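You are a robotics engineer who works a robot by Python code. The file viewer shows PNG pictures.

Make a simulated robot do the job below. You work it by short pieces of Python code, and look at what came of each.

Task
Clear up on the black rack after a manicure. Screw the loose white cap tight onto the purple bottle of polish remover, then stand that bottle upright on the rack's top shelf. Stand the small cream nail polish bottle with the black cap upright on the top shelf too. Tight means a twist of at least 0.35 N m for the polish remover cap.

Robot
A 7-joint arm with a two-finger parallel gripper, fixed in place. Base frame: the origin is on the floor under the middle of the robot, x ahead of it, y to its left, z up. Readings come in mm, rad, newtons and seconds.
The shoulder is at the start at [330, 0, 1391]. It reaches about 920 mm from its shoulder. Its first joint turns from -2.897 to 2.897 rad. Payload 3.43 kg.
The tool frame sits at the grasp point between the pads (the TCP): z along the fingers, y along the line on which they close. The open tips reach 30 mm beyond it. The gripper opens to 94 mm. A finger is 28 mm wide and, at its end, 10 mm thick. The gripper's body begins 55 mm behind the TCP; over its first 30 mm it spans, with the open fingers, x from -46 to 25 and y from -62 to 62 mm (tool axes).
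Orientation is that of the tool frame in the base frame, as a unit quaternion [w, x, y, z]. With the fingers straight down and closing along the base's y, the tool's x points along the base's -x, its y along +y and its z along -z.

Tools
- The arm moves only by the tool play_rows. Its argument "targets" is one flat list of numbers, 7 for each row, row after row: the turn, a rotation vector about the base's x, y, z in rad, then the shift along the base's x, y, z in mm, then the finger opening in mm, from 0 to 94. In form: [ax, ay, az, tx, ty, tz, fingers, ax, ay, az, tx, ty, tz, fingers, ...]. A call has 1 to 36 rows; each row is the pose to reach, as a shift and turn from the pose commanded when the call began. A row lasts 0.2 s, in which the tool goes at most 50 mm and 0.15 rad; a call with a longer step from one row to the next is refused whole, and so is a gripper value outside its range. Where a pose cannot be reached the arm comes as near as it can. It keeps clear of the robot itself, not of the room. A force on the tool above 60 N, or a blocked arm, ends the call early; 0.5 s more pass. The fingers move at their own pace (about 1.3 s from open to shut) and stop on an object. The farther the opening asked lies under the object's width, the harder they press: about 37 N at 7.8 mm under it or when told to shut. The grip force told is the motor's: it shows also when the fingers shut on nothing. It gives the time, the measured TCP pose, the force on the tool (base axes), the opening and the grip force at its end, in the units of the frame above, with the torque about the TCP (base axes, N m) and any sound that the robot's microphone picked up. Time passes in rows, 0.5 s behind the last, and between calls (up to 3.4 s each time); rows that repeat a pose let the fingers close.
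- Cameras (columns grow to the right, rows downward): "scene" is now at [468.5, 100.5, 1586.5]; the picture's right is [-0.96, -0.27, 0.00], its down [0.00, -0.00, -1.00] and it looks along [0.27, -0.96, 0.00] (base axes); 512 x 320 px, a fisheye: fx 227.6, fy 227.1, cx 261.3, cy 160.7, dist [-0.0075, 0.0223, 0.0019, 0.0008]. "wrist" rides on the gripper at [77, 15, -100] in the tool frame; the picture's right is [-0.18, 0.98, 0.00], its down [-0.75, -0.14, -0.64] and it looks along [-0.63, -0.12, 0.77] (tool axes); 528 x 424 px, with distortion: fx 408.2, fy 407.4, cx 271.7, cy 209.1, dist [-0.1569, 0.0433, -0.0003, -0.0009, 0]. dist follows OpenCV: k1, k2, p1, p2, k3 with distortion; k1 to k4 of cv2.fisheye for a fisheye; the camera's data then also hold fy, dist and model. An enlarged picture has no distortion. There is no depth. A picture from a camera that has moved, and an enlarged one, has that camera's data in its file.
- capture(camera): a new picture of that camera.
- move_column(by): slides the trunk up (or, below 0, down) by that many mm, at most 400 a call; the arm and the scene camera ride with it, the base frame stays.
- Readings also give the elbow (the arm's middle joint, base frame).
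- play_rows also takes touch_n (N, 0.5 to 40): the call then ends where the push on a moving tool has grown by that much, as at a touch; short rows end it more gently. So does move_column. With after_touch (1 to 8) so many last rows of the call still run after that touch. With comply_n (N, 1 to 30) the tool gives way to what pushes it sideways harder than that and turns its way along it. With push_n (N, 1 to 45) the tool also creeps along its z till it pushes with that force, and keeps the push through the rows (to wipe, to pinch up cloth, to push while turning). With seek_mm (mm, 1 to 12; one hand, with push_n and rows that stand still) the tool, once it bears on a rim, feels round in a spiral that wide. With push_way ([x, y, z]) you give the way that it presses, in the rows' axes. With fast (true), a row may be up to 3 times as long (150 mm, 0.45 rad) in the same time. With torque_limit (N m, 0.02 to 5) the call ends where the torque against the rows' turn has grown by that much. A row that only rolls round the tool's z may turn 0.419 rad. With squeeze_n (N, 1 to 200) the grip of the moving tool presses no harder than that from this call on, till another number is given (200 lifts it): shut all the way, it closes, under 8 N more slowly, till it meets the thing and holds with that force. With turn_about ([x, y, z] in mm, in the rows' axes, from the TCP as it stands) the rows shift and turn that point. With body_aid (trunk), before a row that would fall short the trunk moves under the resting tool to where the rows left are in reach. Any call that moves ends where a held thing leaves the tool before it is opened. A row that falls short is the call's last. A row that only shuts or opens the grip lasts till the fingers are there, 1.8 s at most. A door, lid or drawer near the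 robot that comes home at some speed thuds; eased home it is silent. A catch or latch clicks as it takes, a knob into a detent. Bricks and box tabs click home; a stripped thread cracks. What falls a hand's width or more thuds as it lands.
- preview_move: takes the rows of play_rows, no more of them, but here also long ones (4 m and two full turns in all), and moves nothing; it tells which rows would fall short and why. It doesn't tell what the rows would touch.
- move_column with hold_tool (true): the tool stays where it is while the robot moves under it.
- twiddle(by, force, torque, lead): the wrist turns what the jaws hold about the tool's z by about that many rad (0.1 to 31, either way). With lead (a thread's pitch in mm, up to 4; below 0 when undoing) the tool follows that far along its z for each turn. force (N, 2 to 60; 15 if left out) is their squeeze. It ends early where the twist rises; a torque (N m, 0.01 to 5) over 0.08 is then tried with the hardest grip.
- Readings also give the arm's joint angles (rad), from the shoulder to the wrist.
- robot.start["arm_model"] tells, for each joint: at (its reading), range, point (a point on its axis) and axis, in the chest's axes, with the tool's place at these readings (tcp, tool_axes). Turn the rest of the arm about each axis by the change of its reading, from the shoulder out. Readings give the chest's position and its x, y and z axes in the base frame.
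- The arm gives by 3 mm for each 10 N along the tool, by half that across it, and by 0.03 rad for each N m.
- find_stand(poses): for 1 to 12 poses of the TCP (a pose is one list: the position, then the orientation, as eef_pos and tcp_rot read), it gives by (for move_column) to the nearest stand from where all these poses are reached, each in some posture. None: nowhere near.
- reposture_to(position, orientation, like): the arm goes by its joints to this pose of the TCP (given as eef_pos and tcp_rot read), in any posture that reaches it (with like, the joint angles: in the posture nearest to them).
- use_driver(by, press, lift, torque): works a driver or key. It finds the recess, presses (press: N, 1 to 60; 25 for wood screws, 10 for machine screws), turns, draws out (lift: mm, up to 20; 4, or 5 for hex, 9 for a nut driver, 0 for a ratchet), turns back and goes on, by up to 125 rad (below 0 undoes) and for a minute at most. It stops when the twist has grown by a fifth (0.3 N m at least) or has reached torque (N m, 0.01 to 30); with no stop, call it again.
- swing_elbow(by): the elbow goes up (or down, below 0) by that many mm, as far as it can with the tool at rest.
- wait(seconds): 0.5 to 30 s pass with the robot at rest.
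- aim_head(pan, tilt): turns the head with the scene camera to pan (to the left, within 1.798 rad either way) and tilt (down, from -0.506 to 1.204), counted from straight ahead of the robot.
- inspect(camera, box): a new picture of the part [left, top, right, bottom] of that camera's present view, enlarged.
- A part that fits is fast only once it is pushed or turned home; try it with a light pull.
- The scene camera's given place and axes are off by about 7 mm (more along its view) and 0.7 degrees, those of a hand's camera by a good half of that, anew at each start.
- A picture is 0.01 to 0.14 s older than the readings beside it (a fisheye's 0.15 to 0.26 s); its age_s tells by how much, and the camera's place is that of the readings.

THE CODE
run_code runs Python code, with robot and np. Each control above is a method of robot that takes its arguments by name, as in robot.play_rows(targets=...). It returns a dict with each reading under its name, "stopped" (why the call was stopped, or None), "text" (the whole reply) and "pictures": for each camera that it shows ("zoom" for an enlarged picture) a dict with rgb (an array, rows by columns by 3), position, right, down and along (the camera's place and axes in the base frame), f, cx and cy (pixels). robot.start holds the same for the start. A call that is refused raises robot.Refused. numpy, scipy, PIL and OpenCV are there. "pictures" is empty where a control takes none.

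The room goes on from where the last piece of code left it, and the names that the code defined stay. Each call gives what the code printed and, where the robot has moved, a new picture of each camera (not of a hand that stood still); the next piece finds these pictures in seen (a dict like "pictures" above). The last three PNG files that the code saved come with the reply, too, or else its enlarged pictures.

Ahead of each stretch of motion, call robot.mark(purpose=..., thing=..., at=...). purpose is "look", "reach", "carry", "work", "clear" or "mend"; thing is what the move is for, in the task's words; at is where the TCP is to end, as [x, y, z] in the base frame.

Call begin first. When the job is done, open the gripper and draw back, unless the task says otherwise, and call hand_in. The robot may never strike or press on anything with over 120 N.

Request:
begin()

```text
The code runs in /workdir/runs/start0.
clock: 0.0
eef_pos: [752.6, -267.8, 1486.8]
tcp_rot: [0.0, 0.0, 1.0, 0.0]
ft_force: [0.6, 0.6, 0.0]
wrist_torque: [0.01, -0.03, -0.03]
grip_width: 94.1
finger_force: 0.0
joint angles: [-0.145, 1.958, 1.227, 1.21, -1.843, -2.011, -1.194]
elbow: [670.8, 12.7, 1542.0]
trunk travel left (down, up): [-586.0, 24.0]
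chest position: [330.1, 0.8, 1391.0]
chest axes: [[1.0, 0.0, -0.0002], [0.0, 1.0, 0.0], [0.0002, 0.0, 1.0]]
head pan, tilt: [-1.3, -0.003]
at 0 s; pictures: scene, wrist
```

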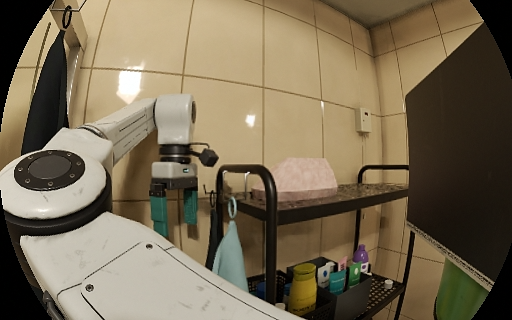

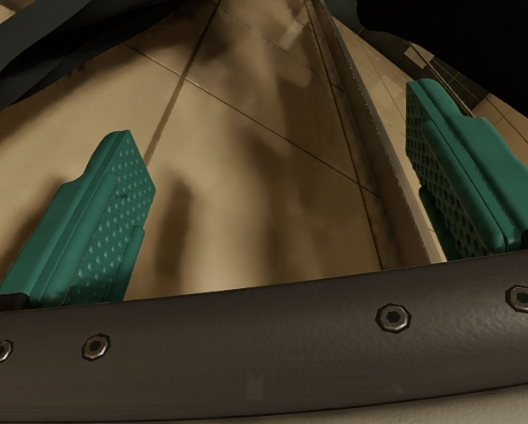

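```python
print({k:(v if k not in('pictures',) else None) for k,v in robot.start.items()})
for k,v in robot.start['pictures'].items():
    print(k,{a:b for a,b in v.items() if a!='rgb'})
from PIL import Image
import cv2
Image.fromarray(robot.start['pictures']['scene']['rgb']).resize((1536,960),Image.LANCZOS).save('a.png')
r=robot.inspect(camera='scene',box=[240,200,420,320])
print(r['text'])
Image.fromarray(r['pictures']['zoom']['rgb']).save('b.png')
print({a:b for a,b in r['pictures']['zoom'].items() if a!='rgb'}, r['pictures']['zoom']['rgb'].shape)
```

```text
{'stopped': None, 'text': 'clock: 0.0\neef_pos: [752.6, -267.8, 1486.8]\ntcp_rot: [0.0, 0.0, 1.0, 0.0]\nft_force: [0.6, 0.6, 0.0]\nwrist_torque: [0.01, -0.03, -0.03]\ngrip_width: 94.1\nfinger_force: 0.0\njoint angles: [-0.145, 1.958, 1.227, 1.21, -1.843, -2.011, -1.194]\nelbow: [670.8, 12.7, 1542.0]\ntrunk travel left (down, up): [-586.0, 24.0]\nchest position: [330.1, 0.8, 1391.0]\nchest axes: [[1.0, 0.0, -0.0002], [0.0, 1.0, 0.0], [0.0002, 0.0, 1.0]]\nhead pan, tilt: [-1.3, -0.003]', 'clock': 0.0, 'eef_pos': [752.6, -267.8, 1486.8], 'tcp_rot': [0.0, 0.0, 1.0, 0.0], 'ft_force': [0.6, 0.6, 0.0], 'wrist_torque': [0.01, -0.03, -0.03], 'grip_width': 94.1, 'finger_force': 0.0, 'joint angles': [-0.145, 1.958, 1.227, 1.21, -1.843, -2.011, -1.194], 'elbow': [670.8, 12.7, 1542.0], 'trunk travel left (down, up)': [-586.0, 24.0], 'chest position': [330.1, 0.8, 1391.0], 'chest axes': [[1.0, 0.0, -0.0002], [0.0, 1.0, 0.0], [0.0002, 0.0, 1.0]], 'head pan, tilt': [-1.3, -0.003], 'pictures': None, 'arm_model': {'at': [-0.14556, 1.95861, 1.22749, 1.20899, -1.84342, -2.0101, -1.19381], 'range': [[-2.86234, 2.86234], [-1.15192, 2.16421], [-2.56563, 2.56563], [0.03491, 2.56563], [-2.86234, 2.86234], [-2.00713, 2.00713], [-3.00197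, 3.00197]], 'point': [[-0.3, 0.0, 100.3], [-0.3, 0.0, 0.3], [101.6, 15.0, 42.4], [339.9, 14.2, 152.3], [407.1, -57.0, 206.3], [421.7, -269.1, 301.4], [421.7, -269.1, 231.4]], 'axis': [[0.0002, 0.0, -1.0], [0.1451, -0.9894, 0.0], [0.9159, 0.1343, 0.3783], [0.4013, -0.2814, -0.8716], [0.3341, -0.8411, 0.4254], [-0.9294, -0.3691, 0.0002], [-0.0001, -0.0002, -1.0]], 'slides': [False, False, False, False, False, False, False], 'tcp': [421.7, -269.1, 96.4], 'tool_axes': [[-1.0, -0.0011, 0.0001], [-0.0011, 1.0, -0.0002], [-0.0001, -0.0002, -1.0]]}}
scene {'position': array([ 468.5,  100.5, 1586.5]), 'right': array([-9.638e-01, -2.665e-01,  2.000e-04]), 'down': array([ 9.0e-04, -3.9e-03, -1.0e+00]), 'along': array([ 0.2665, -0.9638,  0.004 ]), 'f': 227.6, 'cx': 261.3, 'cy': 160.7, 'fy': 227.1, 'dist': array([-0.0075,  0.0223,  0.0019,  0.0008]), 'model': 'fisheye', 'age_s': 0.199}
wrist {'position': array([ 674.2, -255.9, 1586. ]), 'right': array([1.819e-01, 9.833e-01, 1.000e-04]), 'down': array([ 0.754 , -0.1396,  0.6419]), 'along': array([ 0.6312, -0.1167, -0.7667]), 'f': 408.2, 'cx': 271.7, 'cy': 209.1, 'fy': 407.4, 'dist': array([-0.1569,  0.0433, -0.0003, -0.0009,  0.    ]), 'model': 'radial', 'age_s': 0.035}
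1.95 times; it has an f, cx and cy of its own
{'position': array([ 468.5,  100.5, 1586.5]), 'right': array([-9.638e-01, -2.665e-01,  2.000e-04]), 'down': array([ 9.0e-04, -3.9e-03, -1.0e+00]), 'along': array([ 0.2665, -0.9638,  0.004 ]), 'f': 444.9, 'cx': 50.0, 'cy': -15.4, 'age_s': 0.199} (512, 512, 3)
at 0 s; pictures: a.png, b.png
```

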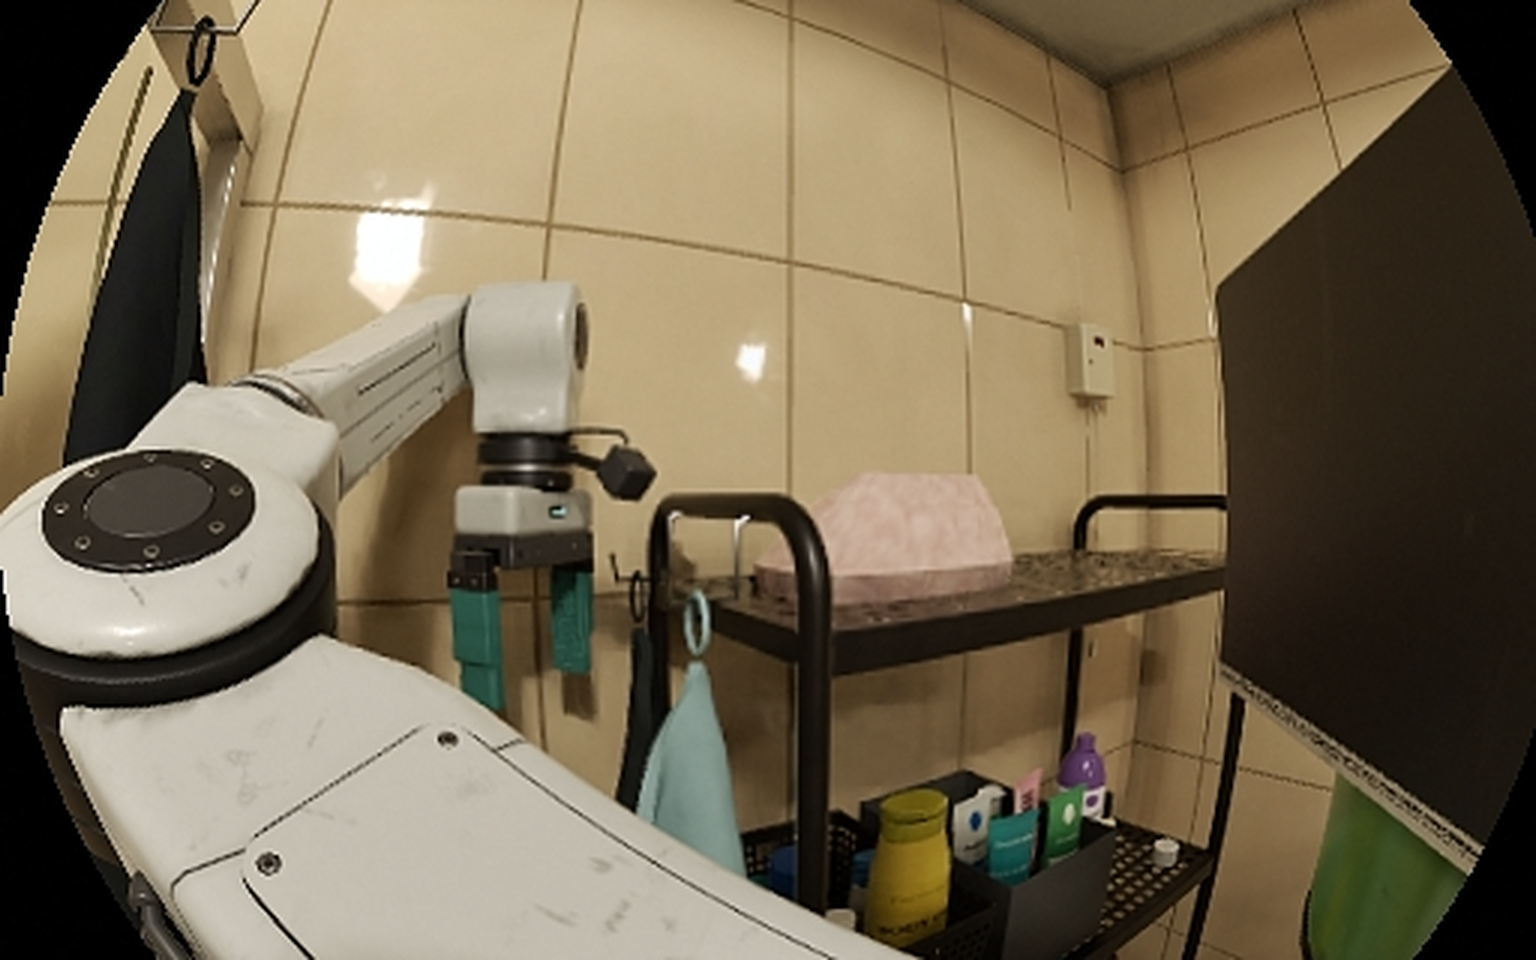

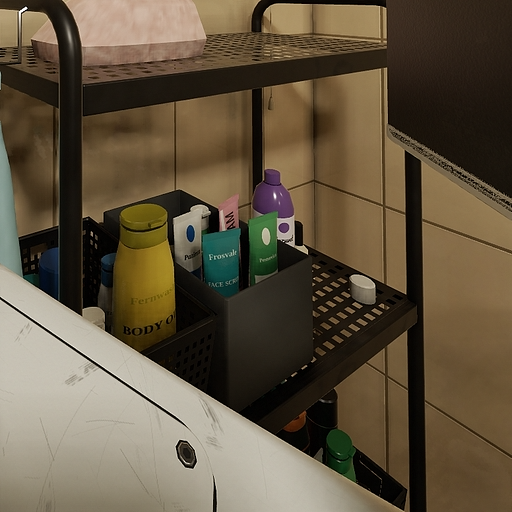

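```python
def show(p,name,s=3):
    im=Image.fromarray(p['rgb']); im.resize((im.width*s,im.height*s),Image.LANCZOS).save(name)
def meta(p): return {a:b for a,b in p.items() if a!='rgb'}
S0=robot.start['pictures']['scene']
Z0=robot.inspect(camera='scene',box=[335,230,410,305])['pictures']['zoom']; show(Z0,'a.png',2)
Z0b=robot.inspect(camera='scene',box=[330,145,420,235])['pictures']['zoom']; 
Z0c=robot.inspect(camera='scene',box=[200,145,320,265])['pictures']['zoom']; 
robot.mark(purpose='look',thing='black rack',at=robot.start['eef_pos'])
r=robot.aim_head(pan=-1.75,tilt=0.4)
print(r['text'])
S1=robot.capture(camera='scene')['pictures']['scene']; show(S1,'b.png'); print(meta(S1))
```

```text
clock: 1.3
eef_pos: [752.6, -267.8, 1486.8]
tcp_rot: [0.0, 0.0, 1.0, 0.0]
ft_force: [0.5, -0.2, 0.6]
wrist_torque: [0.01, -0.01, -0.02]
grip_width: 94.1
finger_force: 0.2
joint angles: [-0.145, 1.958, 1.227, 1.21, -1.843, -2.011, -1.194]
elbow: [670.8, 12.7, 1542.0]
trunk travel left (down, up): [-586.0, 24.0]
chest position: [330.1, 0.8, 1391.0]
chest axes: [[1.0, 0.0, -0.0002], [0.0, 1.0, 0.0], [0.0002, 0.0, 1.0]]
head pan, tilt: [-1.751, 0.4]
{'position': array([ 424.4,   96.4, 1545.9]), 'right': array([-9.838e-01,  1.795e-01,  2.000e-04]), 'down': array([ 0.0697,  0.3831, -0.9211]), 'along': array([-0.1654, -0.9061, -0.3894]), 'f': 227.6, 'cx': 261.3, 'cy': 160.7, 'fy': 227.1, 'dist': array([-0.0075,  0.0223,  0.0019,  0.0008]), 'model': 'fisheye', 'age_s': 0.195}
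at 1 s; pictures: scene, wrist, a.png, b.png
```

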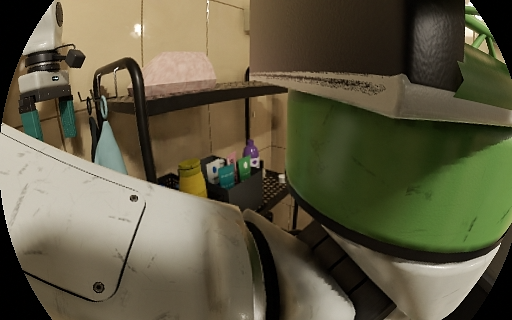

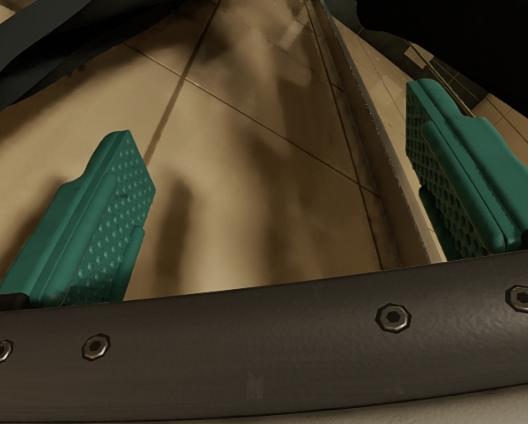

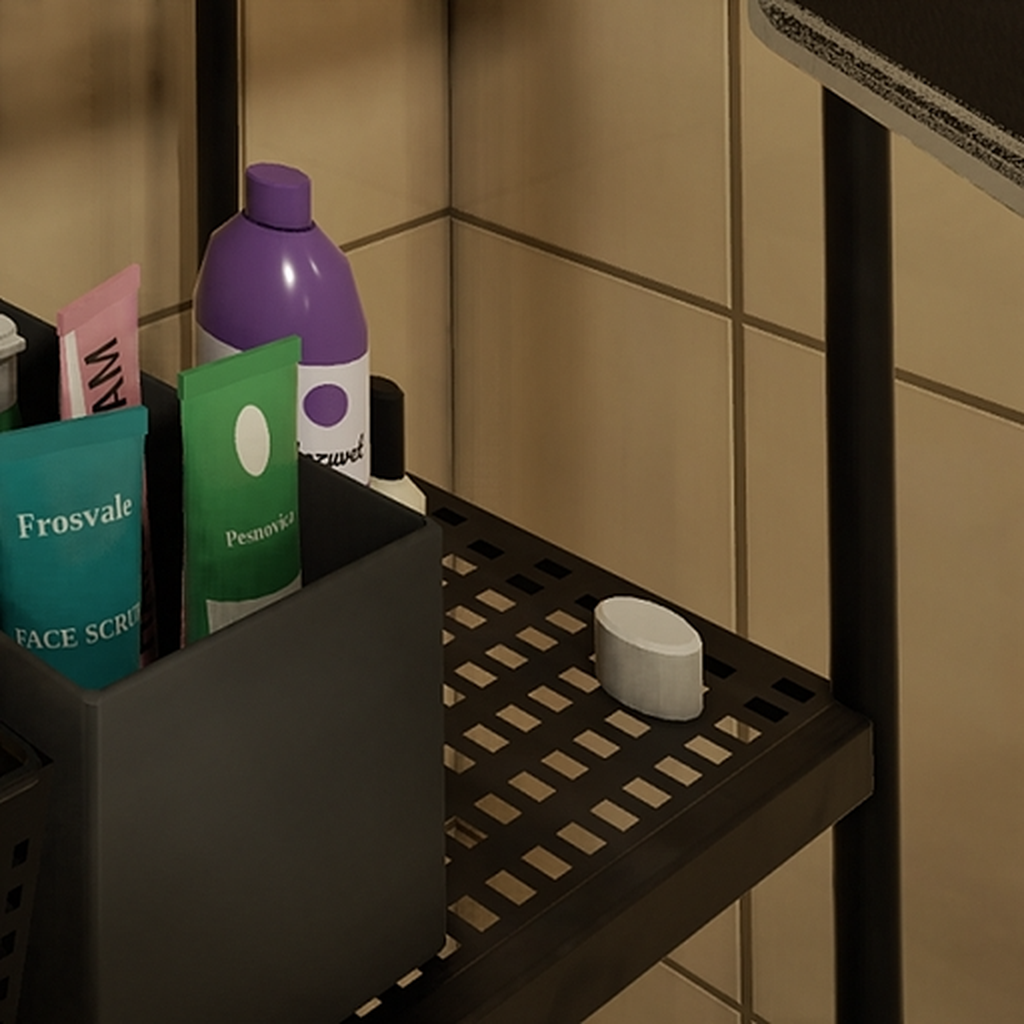

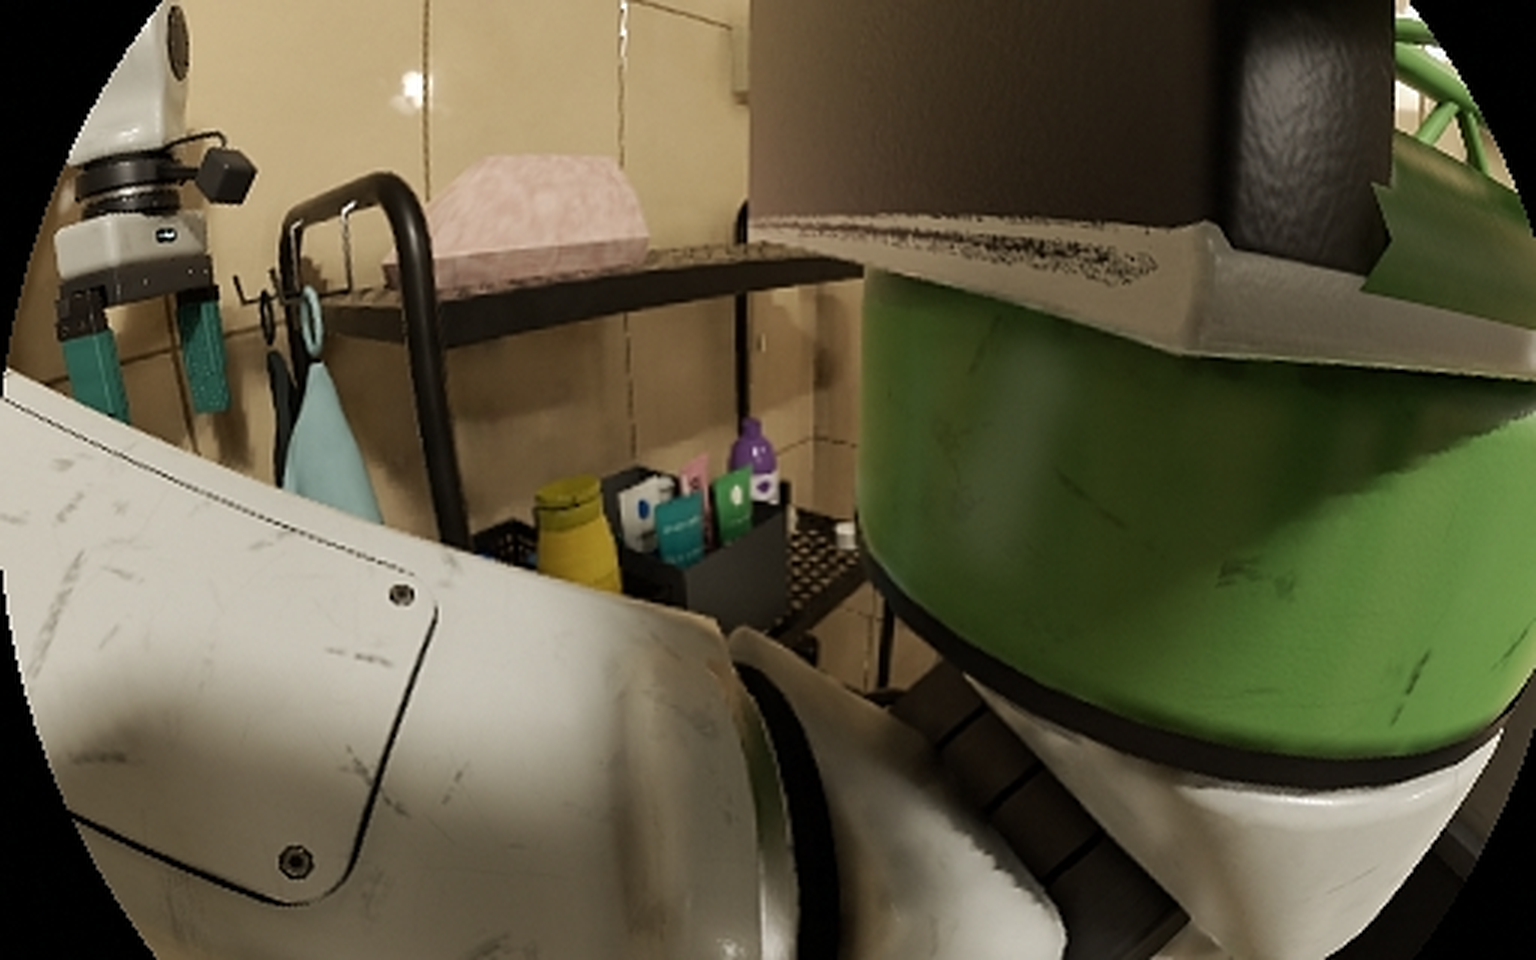

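```python
Z1=robot.inspect(camera='scene',box=[225,125,300,200])['pictures']['zoom']; show(Z1,'a.png',2)
Z1b=robot.inspect(camera='scene',box=[80,40,290,250])['pictures']['zoom']; show(Z1b,'b.png',2)
show(Z0b,'c.png',2)
for z in (Z0,Z0b,Z0c,Z1,Z1b): print(meta(z), z['rgb'].shape)
def ray(p,u,v):
    fx=p['f']; fy=p.get('fy',fx)
    K=np.array([[fx,0,p['cx']],[0,fy,p['cy']],[0,0,1.]])
    pt=np.array([[[u,v]]],float)
    if p.get('model')=='fisheye': xy=cv2.fisheye.undistortPoints(pt,K,np.array(p['dist'],float))[0,0]
    elif 'dist' in p: xy=cv2.undistortPointsIter(pt,K,np.array(p['dist'],float),None,None,(3,100,1e-9))[0,0]
    else: xy=((u-p['cx'])/fx,(v-p['cy'])/fy)
    d=xy[0]*np.array(p['right'])+xy[1]*np.array(p['down'])+np.array(p['along'])
    return np.array(p['position'],float), d/np.linalg.norm(d)
def proj(p,X):
    X=np.atleast_2d(np.array(X,float))-np.array(p['position'])
    c=np.stack([X@p['right'],X@p['down'],X@p['along']],1)
    fx=p['f']; fy=p.get('fy',fx)
    K=np.array([[fx,0,p['cx']],[0,fy,p['cy']],[0,0,1.]])
    if p.get('model')=='fisheye': return cv2.fisheye.projectPoints(c[None],np.zeros(3),np.zeros(3),K,np.array(p['dist'],float))[0][0]
    if 'dist' in p: return cv2.projectPoints(c,np.zeros(3),np.zeros(3),K,np.array(p['dist'],float))[0][:,0]
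    return np.stack([c[:,0]/c[:,2]*fx+p['cx'],c[:,1]/c[:,2]*fy+p['cy']],1)
def tri(*obs):
    A=np.zeros((3,3));b=np.zeros(3);R=[ray(*o) for o in obs]
    for o,d in R:
        M=np.eye(3)-np.outer(d,d);A+=M;b+=M@o
    X=np.linalg.solve(A,b)
    return X.round(1),[round(float(np.linalg.norm(np.cross(X-o,d))),1) for o,d in R]
def onz(p,u,v,z):
    o,d=ray(p,u,v); return (o+d*(z-o[2])/d[2]).round(1)
np.set_printoptions(suppress=True,precision=3,linewidth=160)
```

```text
{'position': array([ 468.5,  100.5, 1586.5]), 'right': array([-9.638e-01, -2.665e-01,  2.000e-04]), 'down': array([ 9.0e-04, -3.9e-03, -1.0e+00]), 'along': array([ 0.2665, -0.9638,  0.004 ]), 'f': 913.6, 'cx': -317.3, 'cy': -296.8, 'age_s': 0.199} (512, 512, 3)
{'position': array([ 468.5,  100.5, 1586.5]), 'right': array([-9.638e-01, -2.665e-01,  2.000e-04]), 'down': array([ 9.0e-04, -3.9e-03, -1.0e+00]), 'along': array([ 0.2665, -0.9638,  0.004 ]), 'f': 912.6, 'cx': -284.7, 'cy': 106.8, 'age_s': 0.199} (512, 512, 3)
{'position': array([ 468.5,  100.5, 1586.5]), 'right': array([-9.638e-01, -2.665e-01,  2.000e-04]), 'down': array([ 9.0e-04, -3.9e-03, -1.0e+00]), 'along': array([ 0.2665, -0.9638,  0.004 ]), 'f': 878.9, 'cx': 261.6, 'cy': 63.4, 'age_s': 0.199} (512, 512, 3)
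{'position': array([ 424.4,   96.4, 1545.9]), 'right': array([-9.838e-01,  1.795e-01,  2.000e-04]), 'down': array([ 0.0697,  0.3831, -0.9211]), 'along': array([-0.1654, -0.9061, -0.3894]), 'f': 1521.1, 'cx': 247.5, 'cy': 243.6, 'age_s': 0.195} (512, 512, 3)
{'position': array([ 424.4,   96.4, 1545.9]), 'right': array([-9.838e-01,  1.795e-01,  2.000e-04]), 'down': array([ 0.0697,  0.3831, -0.9211]), 'along': array([-0.1654, -0.9061, -0.3894]), 'f': 392.5, 'cx': 454.4, 'cy': 301.4, 'age_s': 0.195} (512, 512, 3)
at 1 s; pictures: a.png, b.png, c.png
```

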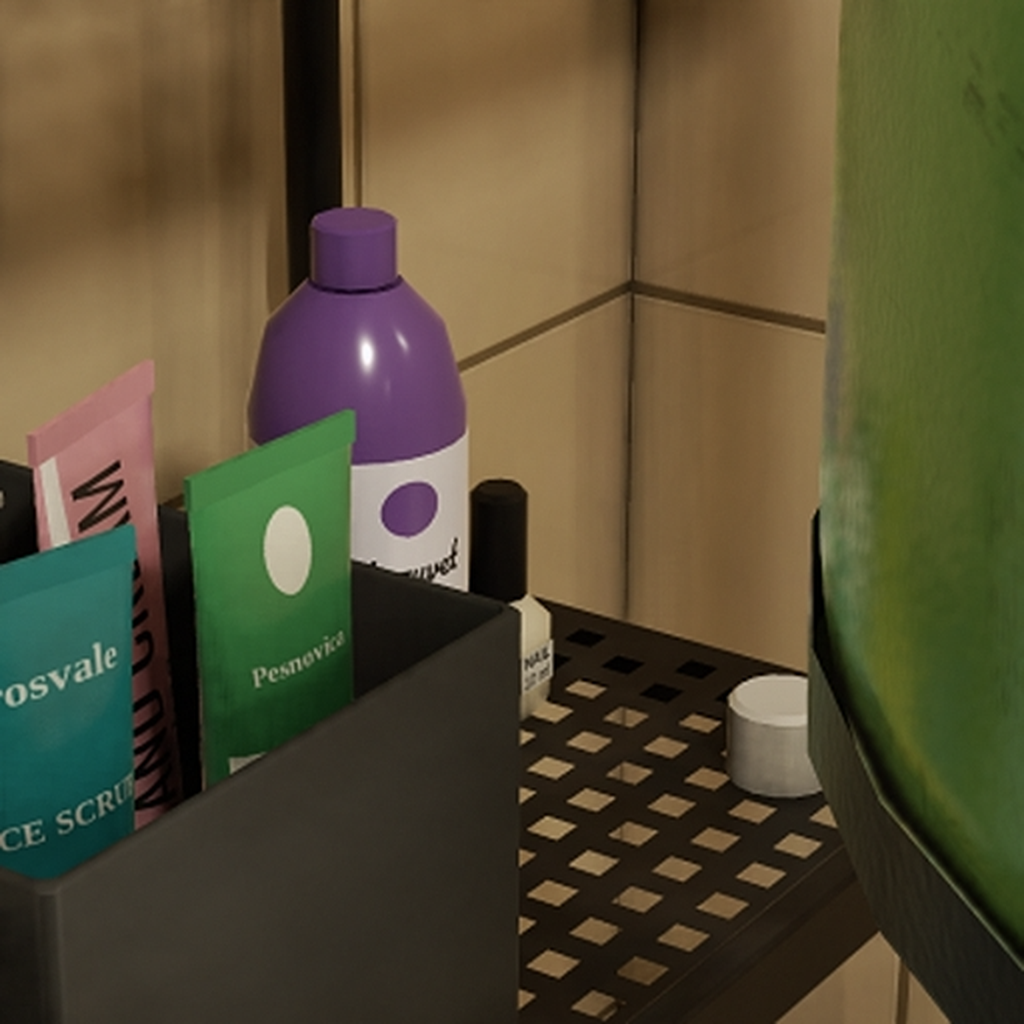

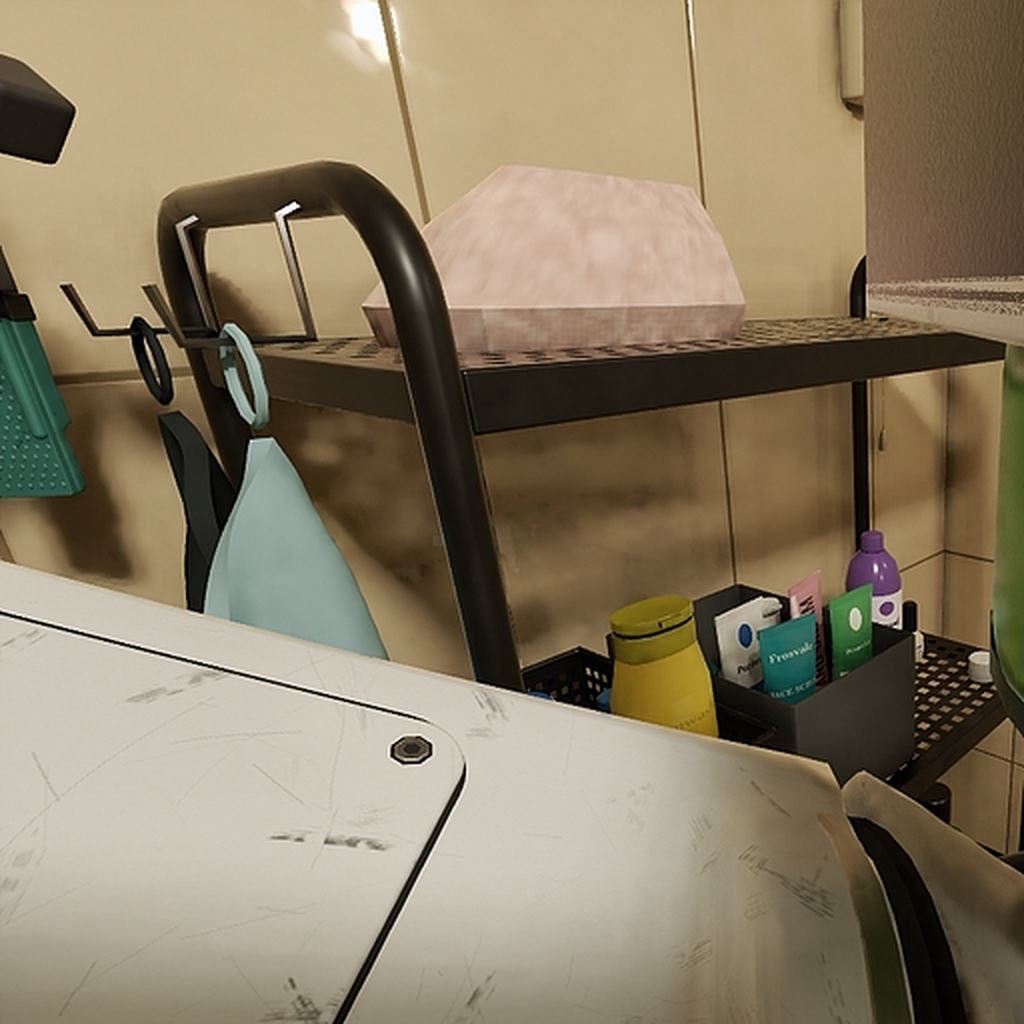

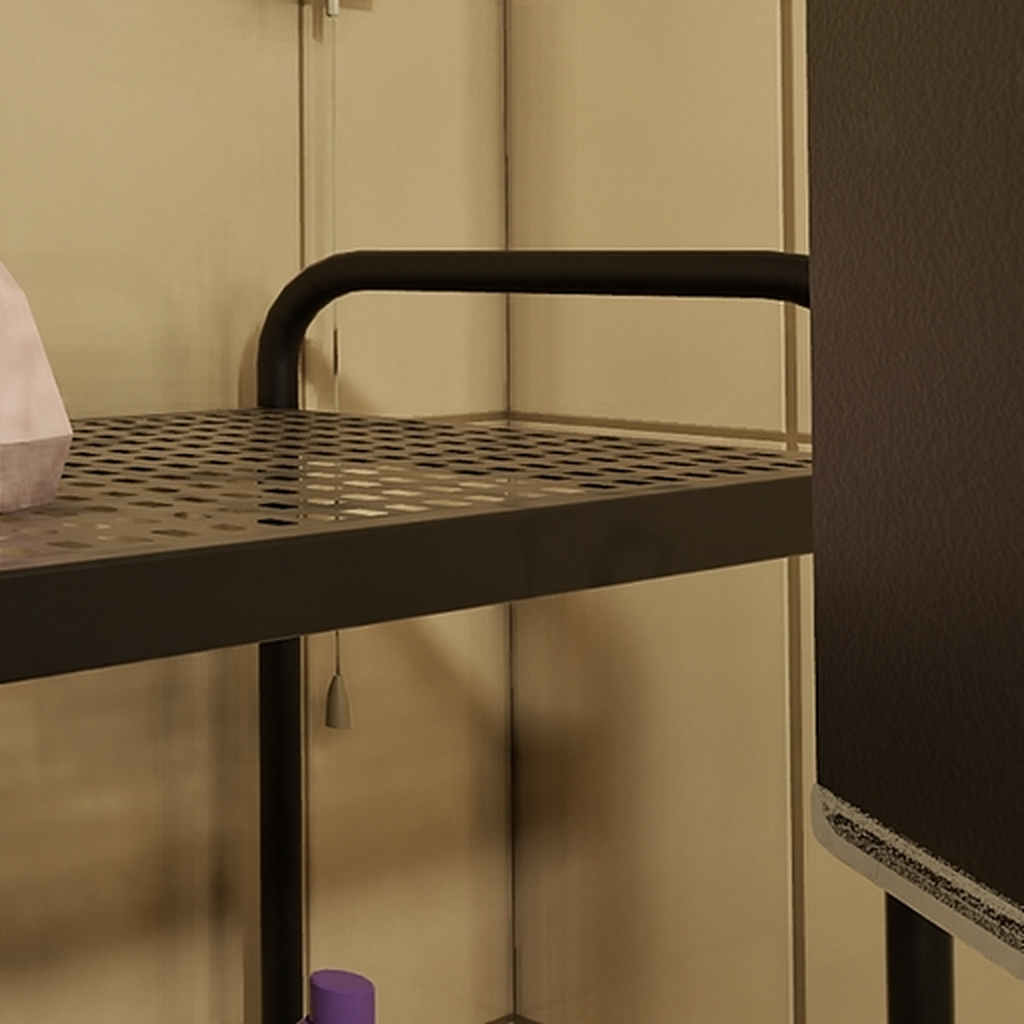

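```python
def h(p,u,v,s=2): return (p,(u+.5)/s-.5,(v+.5)/s-.5)
print('neck top',tri(h(Z0,278,176),h(Z1,354,220)))
print('polish top',tri(h(Z0,381,385),h(Z1,499,488)))
print('cap top',tri(h(Z0,649,624),h(Z1,780,696)))
print('box corner far front',tri(h(Z0,430,520),h(Z1,507,606)))
print('box corner near front',tri(h(Z0,93,699),h(Z1,48,888)))
print('green tube corner',tri(h(Z0,299,336),h(Z1,353,410)))
print('pink tube corner',tri(h(Z0,138,264),h(Z1,152,360)))
print('wall corner tile',tri(h(Z0,450,212),h(Z1,632,286)))
print('pull cord knob',tri(h(Z0b,339,728),h(Z1b,883,450)))
print('pink bag corner',tri(h(Z0b,72,435),h(Z1b,745,304)))
show(Z0c,'a.png',2)
```

```text
neck top (array([ 330.6, -608.2, 1317.2]), [0.5, 0.5])
polish top (array([ 280.4, -682.7, 1211.9]), [1.2, 1.2])
cap top (array([ 215.3, -614.8, 1174.5]), [1.7, 1.7])
box corner far front (array([ 314.2, -490.1, 1266.8]), [1.1, 1.1])
box corner near front (array([ 417.7, -372.7, 1275.3]), [1.0, 1.0])
green tube corner (array([ 344.9, -506.6, 1307.9]), [0.8, 0.8])
pink tube corner (array([ 385.2, -542.6, 1308.6]), [0.6, 0.6])
wall corner tile (array([  162.6, -1029.4,  1146.6]), [1.2, 1.2])
pull cord knob (array([ 282.2, -862.6, 1342.7]), [0.5, 0.5])
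pink bag corner (array([ 431.5, -441.6, 1526.8]), [0.3, 0.3])
at 1 s; pictures: a.png
```

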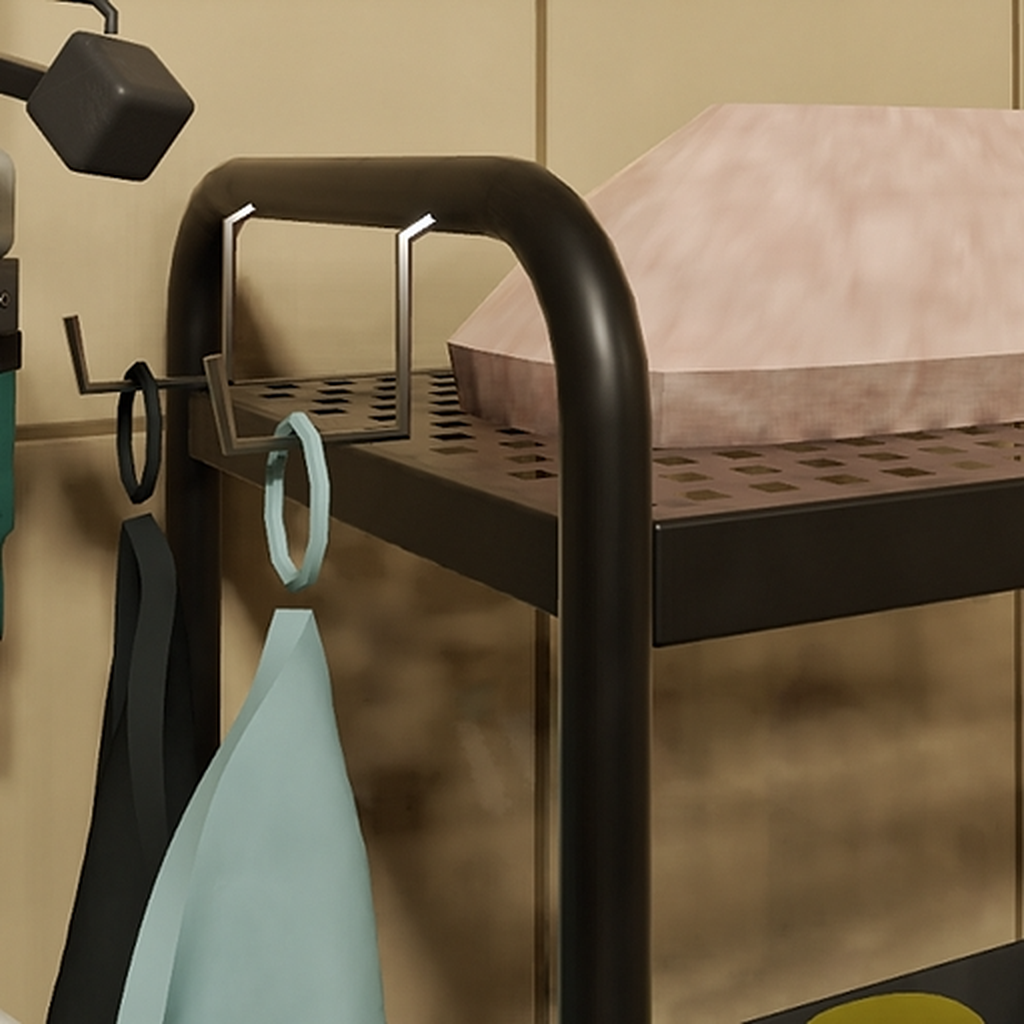

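```python
print('top shelf near front corner',tri(h(Z0c,657,523),h(Z1b,465,371)))
print('top shelf near front corner bottom',tri(h(Z0c,657,645),h(Z1b,477,435)))
print('hook1',tri(h(Z0c,433,218),h(Z1b,297,205)))
print('hook2',tri(h(Z0c,252,208),h(Z1b,195,218)))
print('hook tip',tri(h(Z0c,71,318),h(Z1b,67,285)))
print('bag left',tri(h(Z0c,447,343),h(Z1b,362,305)))
print('bag top',tri(h(Z0c,720,104),h(Z1b,503,165)))
for z in (1490,1500,1510):
    a=onz(*h(Z0c,657,523),z); b=onz(*h(Z0b,810,474),z); c=onz(*h(Z0b,280,408),z); d=onz(*h(Z0c,200,385),z)
    print(z,a,b,c,d,np.degrees(np.arctan2(*(b-a)[1::-1])),np.degrees(np.arctan2(*(c-d)[1::-1])),np.linalg.norm(d-a),np.linalg.norm(c-d))
for z in (1150,1170,1190):
    a=onz(*h(Z0,870,722),z); b=onz(*h(Z0,430,1005),z); c=onz(*h(Z0,410,474),z)
    print(z,a,b,c,np.degrees(np.arctan2(*(a-b)[1::-1])),np.degrees(np.arctan2(*(c-a)[1::-1])))
```

```text
top shelf near front corner (array([ 534.6, -236.2, 1511.1]), [0.2, 0.2])
top shelf near front corner bottom (array([ 534.6, -235.3, 1487.4]), [0.1, 0.1])
hook1 (array([ 590.3, -266.2, 1568.4]), [0.4, 0.4])
hook2 (array([ 665.8, -338.8, 1567. ]), [0.7, 0.7])
hook tip (array([ 699.1, -302.1, 1540.2]), [0.9, 0.9])
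bag left (array([ 617.1, -360.7, 1529.8]), [1.1, 1.1])
bag top (array([ 546.1, -386.5, 1595.3]), [0.4, 0.4])
1490 [ 553.  -329.4 1490. ] [ 146.4 -713.2 1490. ] [ 296.9 -927.6 1490. ] [ 769.  -518.7 1490. ] -136.65230467765133 -139.10317912916108 287.21157706471377 624.5619424844905
1500 [ 544.2 -284.8 1500. ] [ 179.7 -628.9 1500. ] [ 314.7 -821.  1500. ] [ 737.8 -454.6 1500. ] -136.6490419793112 -139.107793061927 257.5131064625643 559.6986421280651
1510 [ 535.5 -240.3 1510. ] [ 213.1 -544.6 1510. ] [ 332.4 -714.5 1510. ] [ 706.7 -390.4 1510. ] -136.65432488416056 -139.11126864641636 227.68278371453562 495.1174608110686
1150 [ 147.5 -623.  1150. ] [ 321.1 -462.3 1150. ] [ 254.9 -741.3 1150. ] -137.2098385442177 -47.764905374976344
1170 [ 162.2 -589.8 1170. ] [ 327.8 -436.5 1170. ] [ 264.7 -702.7 1170. ] -137.2088081887851 -47.764223410301526
1190 [ 176.9 -556.7 1190. ] [ 334.6 -410.7 1190. ] [ 274.5 -664.2 1190. ] -137.20622085422755 -47.76347294900016
at 1 s; pictures: none, as the robot has not moved
```

```python
robot.mark(purpose='look',thing='room around the rack',at=robot.start['eef_pos'])
r=robot.aim_head(pan=0.6,tilt=0.55)
S2=robot.capture(camera='scene')['pictures']['scene']; show(S2,'a.png'); print(meta(S2))
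```

```text
{'position': array([ 522.3,  249.5, 1531.2]), 'right': array([ 0.564, -0.826, -0.   ]), 'down': array([-0.431, -0.294, -0.853]), 'along': array([ 0.705,  0.481, -0.521]), 'f': 227.6, 'cx': 261.3, 'cy': 160.7, 'fy': 227.1, 'dist': array([-0.007,  0.022,  0.002,  0.001]), 'model': 'fisheye', 'age_s': 0.19}
at 4 s; pictures: scene, wrist, a.png
```

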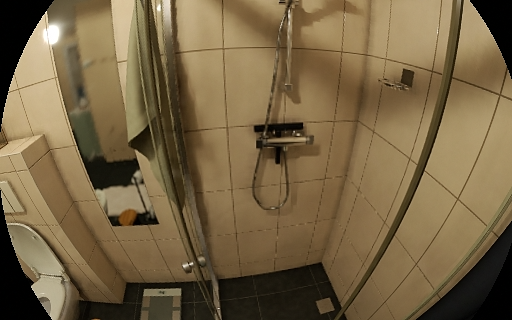

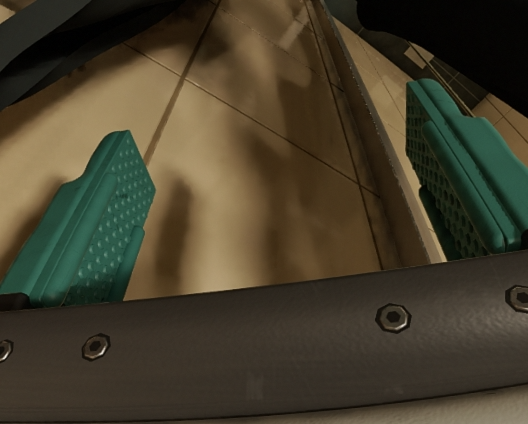

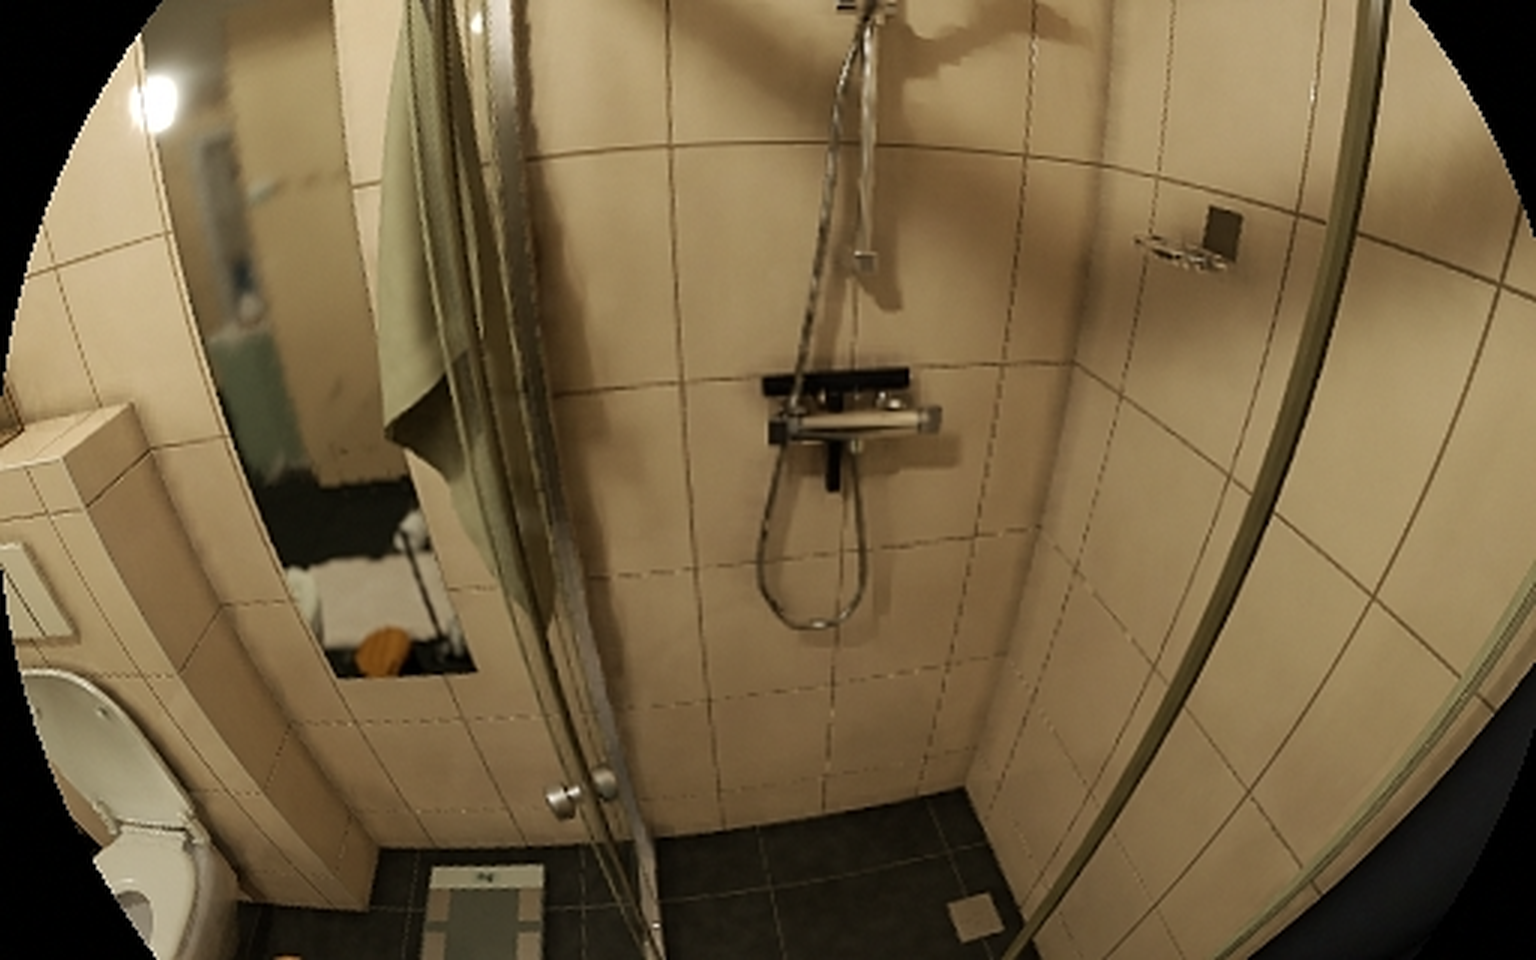

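```python
robot.mark(purpose='look',thing='black rack',at=robot.start['eef_pos'])
r=robot.aim_head(pan=-1.15,tilt=0.12)
S3=robot.capture(camera='scene')['pictures']['scene']; show(S3,'a.png'); print(meta(S3))
from scipy.spatial.transform import Rotation as Rot
O=np.array([535.5,-240.3,0]); ang=np.radians(-137.3)
es=np.array([np.cos(ang),np.sin(ang),0]); ed=np.array([-es[1],es[0],0]); ez=np.array([0,0,1.])
def W(s,d,z): return O+s*es+d*ed+z*ez
def L(X): X=np.array(X,float)-O; return np.stack([X@es,X@ed,X@ez],-1).round(1)
def onplane(p,u,v,n,c):
    o,d=ray(p,u,v); return o+d*(c-(o-O)@n)/(d@n)
print(es,ed)
print('profile',L(onplane(S0,74,60,ed,260)), L(onplane(robot.start['pictures']['wrist'],385,190,ed,260)))
for sg in (-330,-380,-430):
    print('strip',L(onplane(S2,1340/3,230/3,es,sg)),'towel ring',L(onplane(S0,67,18,es,sg+30)))
print('door',ray(S2,470/3,200/3))
print('floor corner',L(onz(S2,965/3,790/3,0)),'door wall foot',L(onz(S2,650/3,840/3,0)))
AM=robot.start['arm_model']; q_at=np.array(AM['at']); QR=np.array(AM['range']); PT=np.array(AM['point']); AX=np.array(AM['axis']); AX/=np.linalg.norm(AX,axis=1)[:,None]
def fk(q,chest=np.array([330.1,0.8,1391.0])):
    R=np.eye(3); t=np.zeros(3); pts=[];axs=[]
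    for i in range(7):
        pts.append(R@PT[i]+t+chest); axs.append(R@AX[i])
        Ri=Rot.from_rotvec(AX[i]*(q[i]-q_at[i])).as_matrix()
        t=t+R@(PT[i]-Ri@PT[i]); R=R@Ri
    return R@np.array(AM['tcp'])+t+chest, R@np.array(AM['tool_axes']).T, np.array(pts), np.array(axs)
print(fk(np.zeros(7)))
print(robot.preview_move(targets=[0,0,0,-100,100,-50,94])['text'])
```

```text
{'position': array([ 483.6,  103.4, 1574.2]), 'right': array([-0.912, -0.411,  0.   ]), 'down': array([-0.049,  0.109, -0.993]), 'along': array([ 0.408, -0.905, -0.119]), 'f': 227.6, 'cx': 261.3, 'cy': 160.7, 'fy': 227.1, 'dist': array([-0.007,  0.022,  0.002,  0.001]), 'model': 'fisheye', 'age_s': 0.187}
[-0.735 -0.678  0.   ] [ 0.678 -0.735  0.   ]
profile [-408.9  260.  1833.9] [-378.7  260.  1196.5]
strip [-330.  -358.8 1530.5] towel ring [-300.   -60.6 1743.7]
strip [-380.  -291.6 1525.8] towel ring [-350.    39.  1810.2]
strip [-430.  -224.4 1521.1] towel ring [-400.   138.6 1876.7]
door (array([ 522.3,  249.5, 1531.2]), array([ 0.498,  0.862, -0.094]))
floor corner [-1202.4   238.8     0. ] door wall foot [-1179.1  -575.      0. ]
(array([329.836, -63.781, 486.268]), array([[-1., -0.,  0.],
       [-0.,  1.,  0.],
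       [-0.,  0., -1.]]), array([[ 329.8  ,    0.8  , 1491.3  ],
       [ 329.8  ,    0.803, 1391.3  ],
       [ 329.824,    0.861, 1280.03 ],
       [ 367.397,    0.811, 1020.311],
       [ 329.841,    0.874,  914.998],
       [ 329.791,  -63.843,  691.268],
       [ 329.795,  -63.824,  621.268]]), array([[ 0.,  0., -1.],
       [ 0., -1., -0.],
       [ 0.,  0., -1.],
       [ 0., -1., -0.],
       [ 0.,  0., -1.],
       [ 0., -1., -0.],
       [ 0.,  0., -1.]]))
every row is in reach
at 6 s; pictures: scene, wrist, a.png
```

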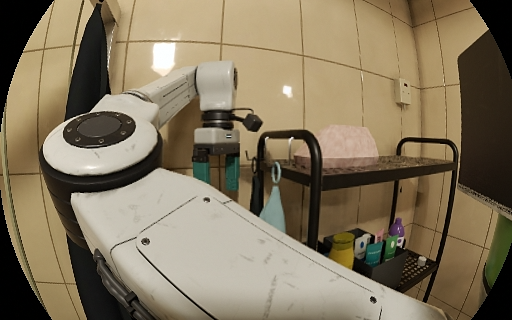

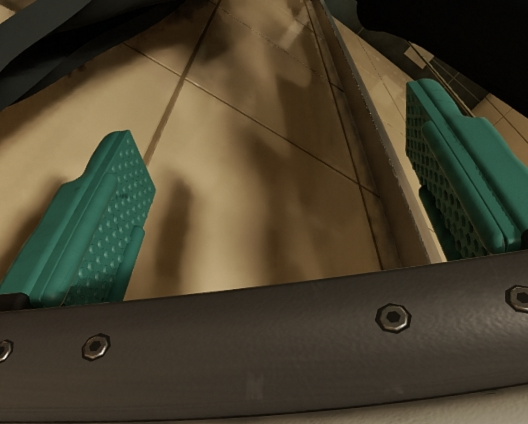

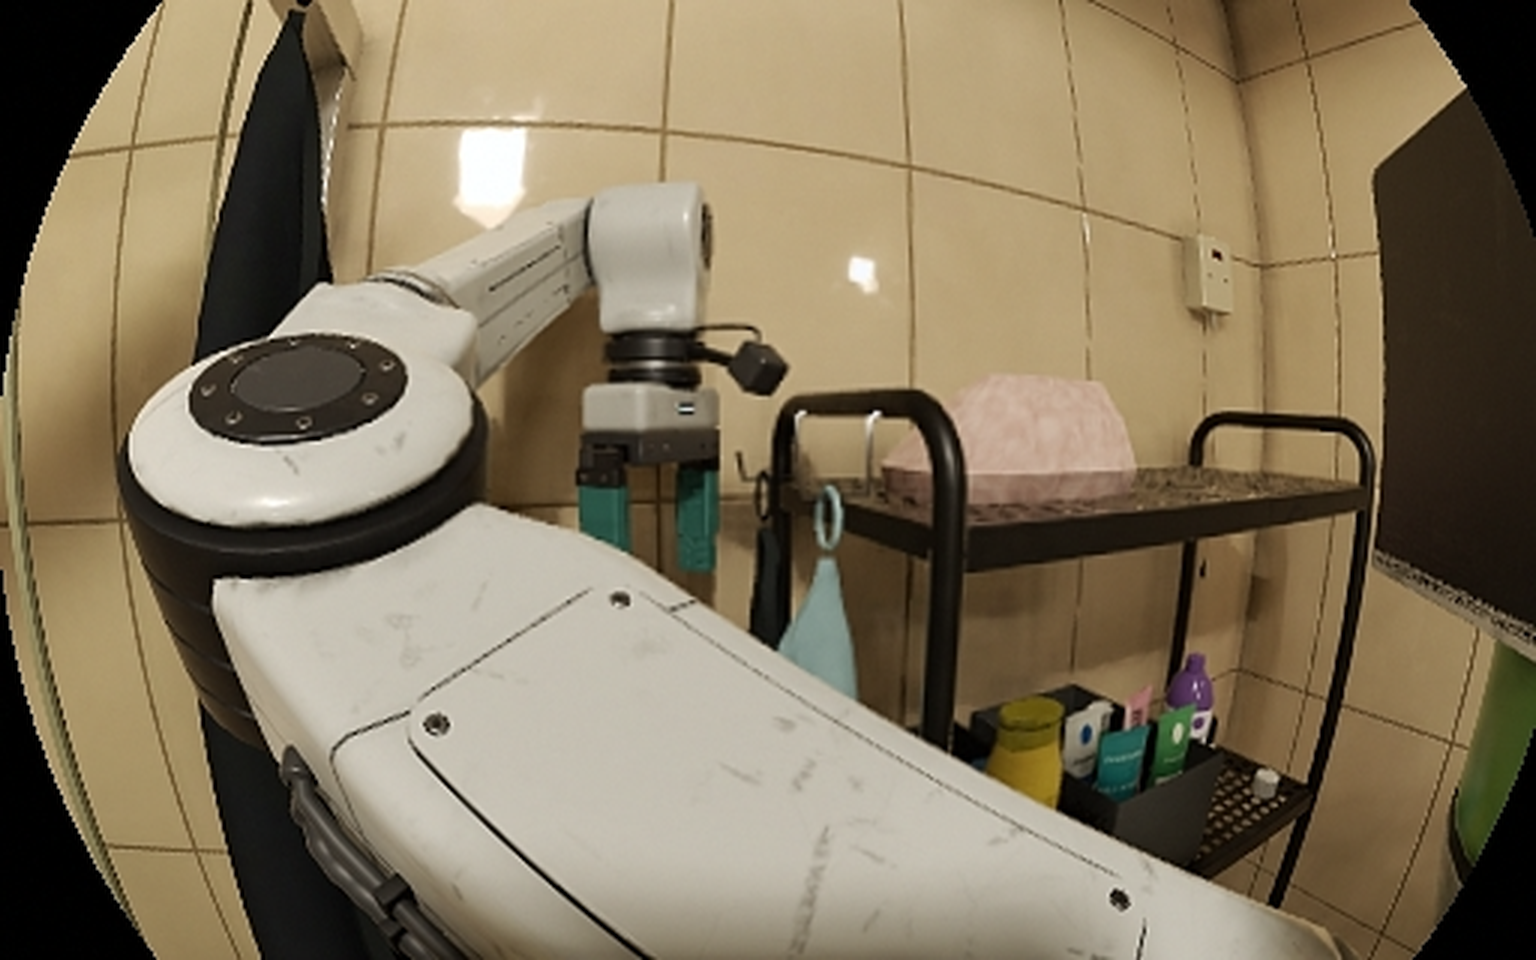

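```python
Z3=robot.inspect(camera='scene',box=[372,208,447,283])['pictures']['zoom']; show(Z3,'a.png',2)
Z3b=robot.inspect(camera='scene',box=[370,115,465,210])['pictures']['zoom']; show(Z3b,'b.png',2)
Z3c=robot.inspect(camera='scene',box=[170,50,330,210])['pictures']['zoom']; show(Z3c,'c.png',2)
```

```text
at 6 s; pictures: a.png, b.png, c.png
```

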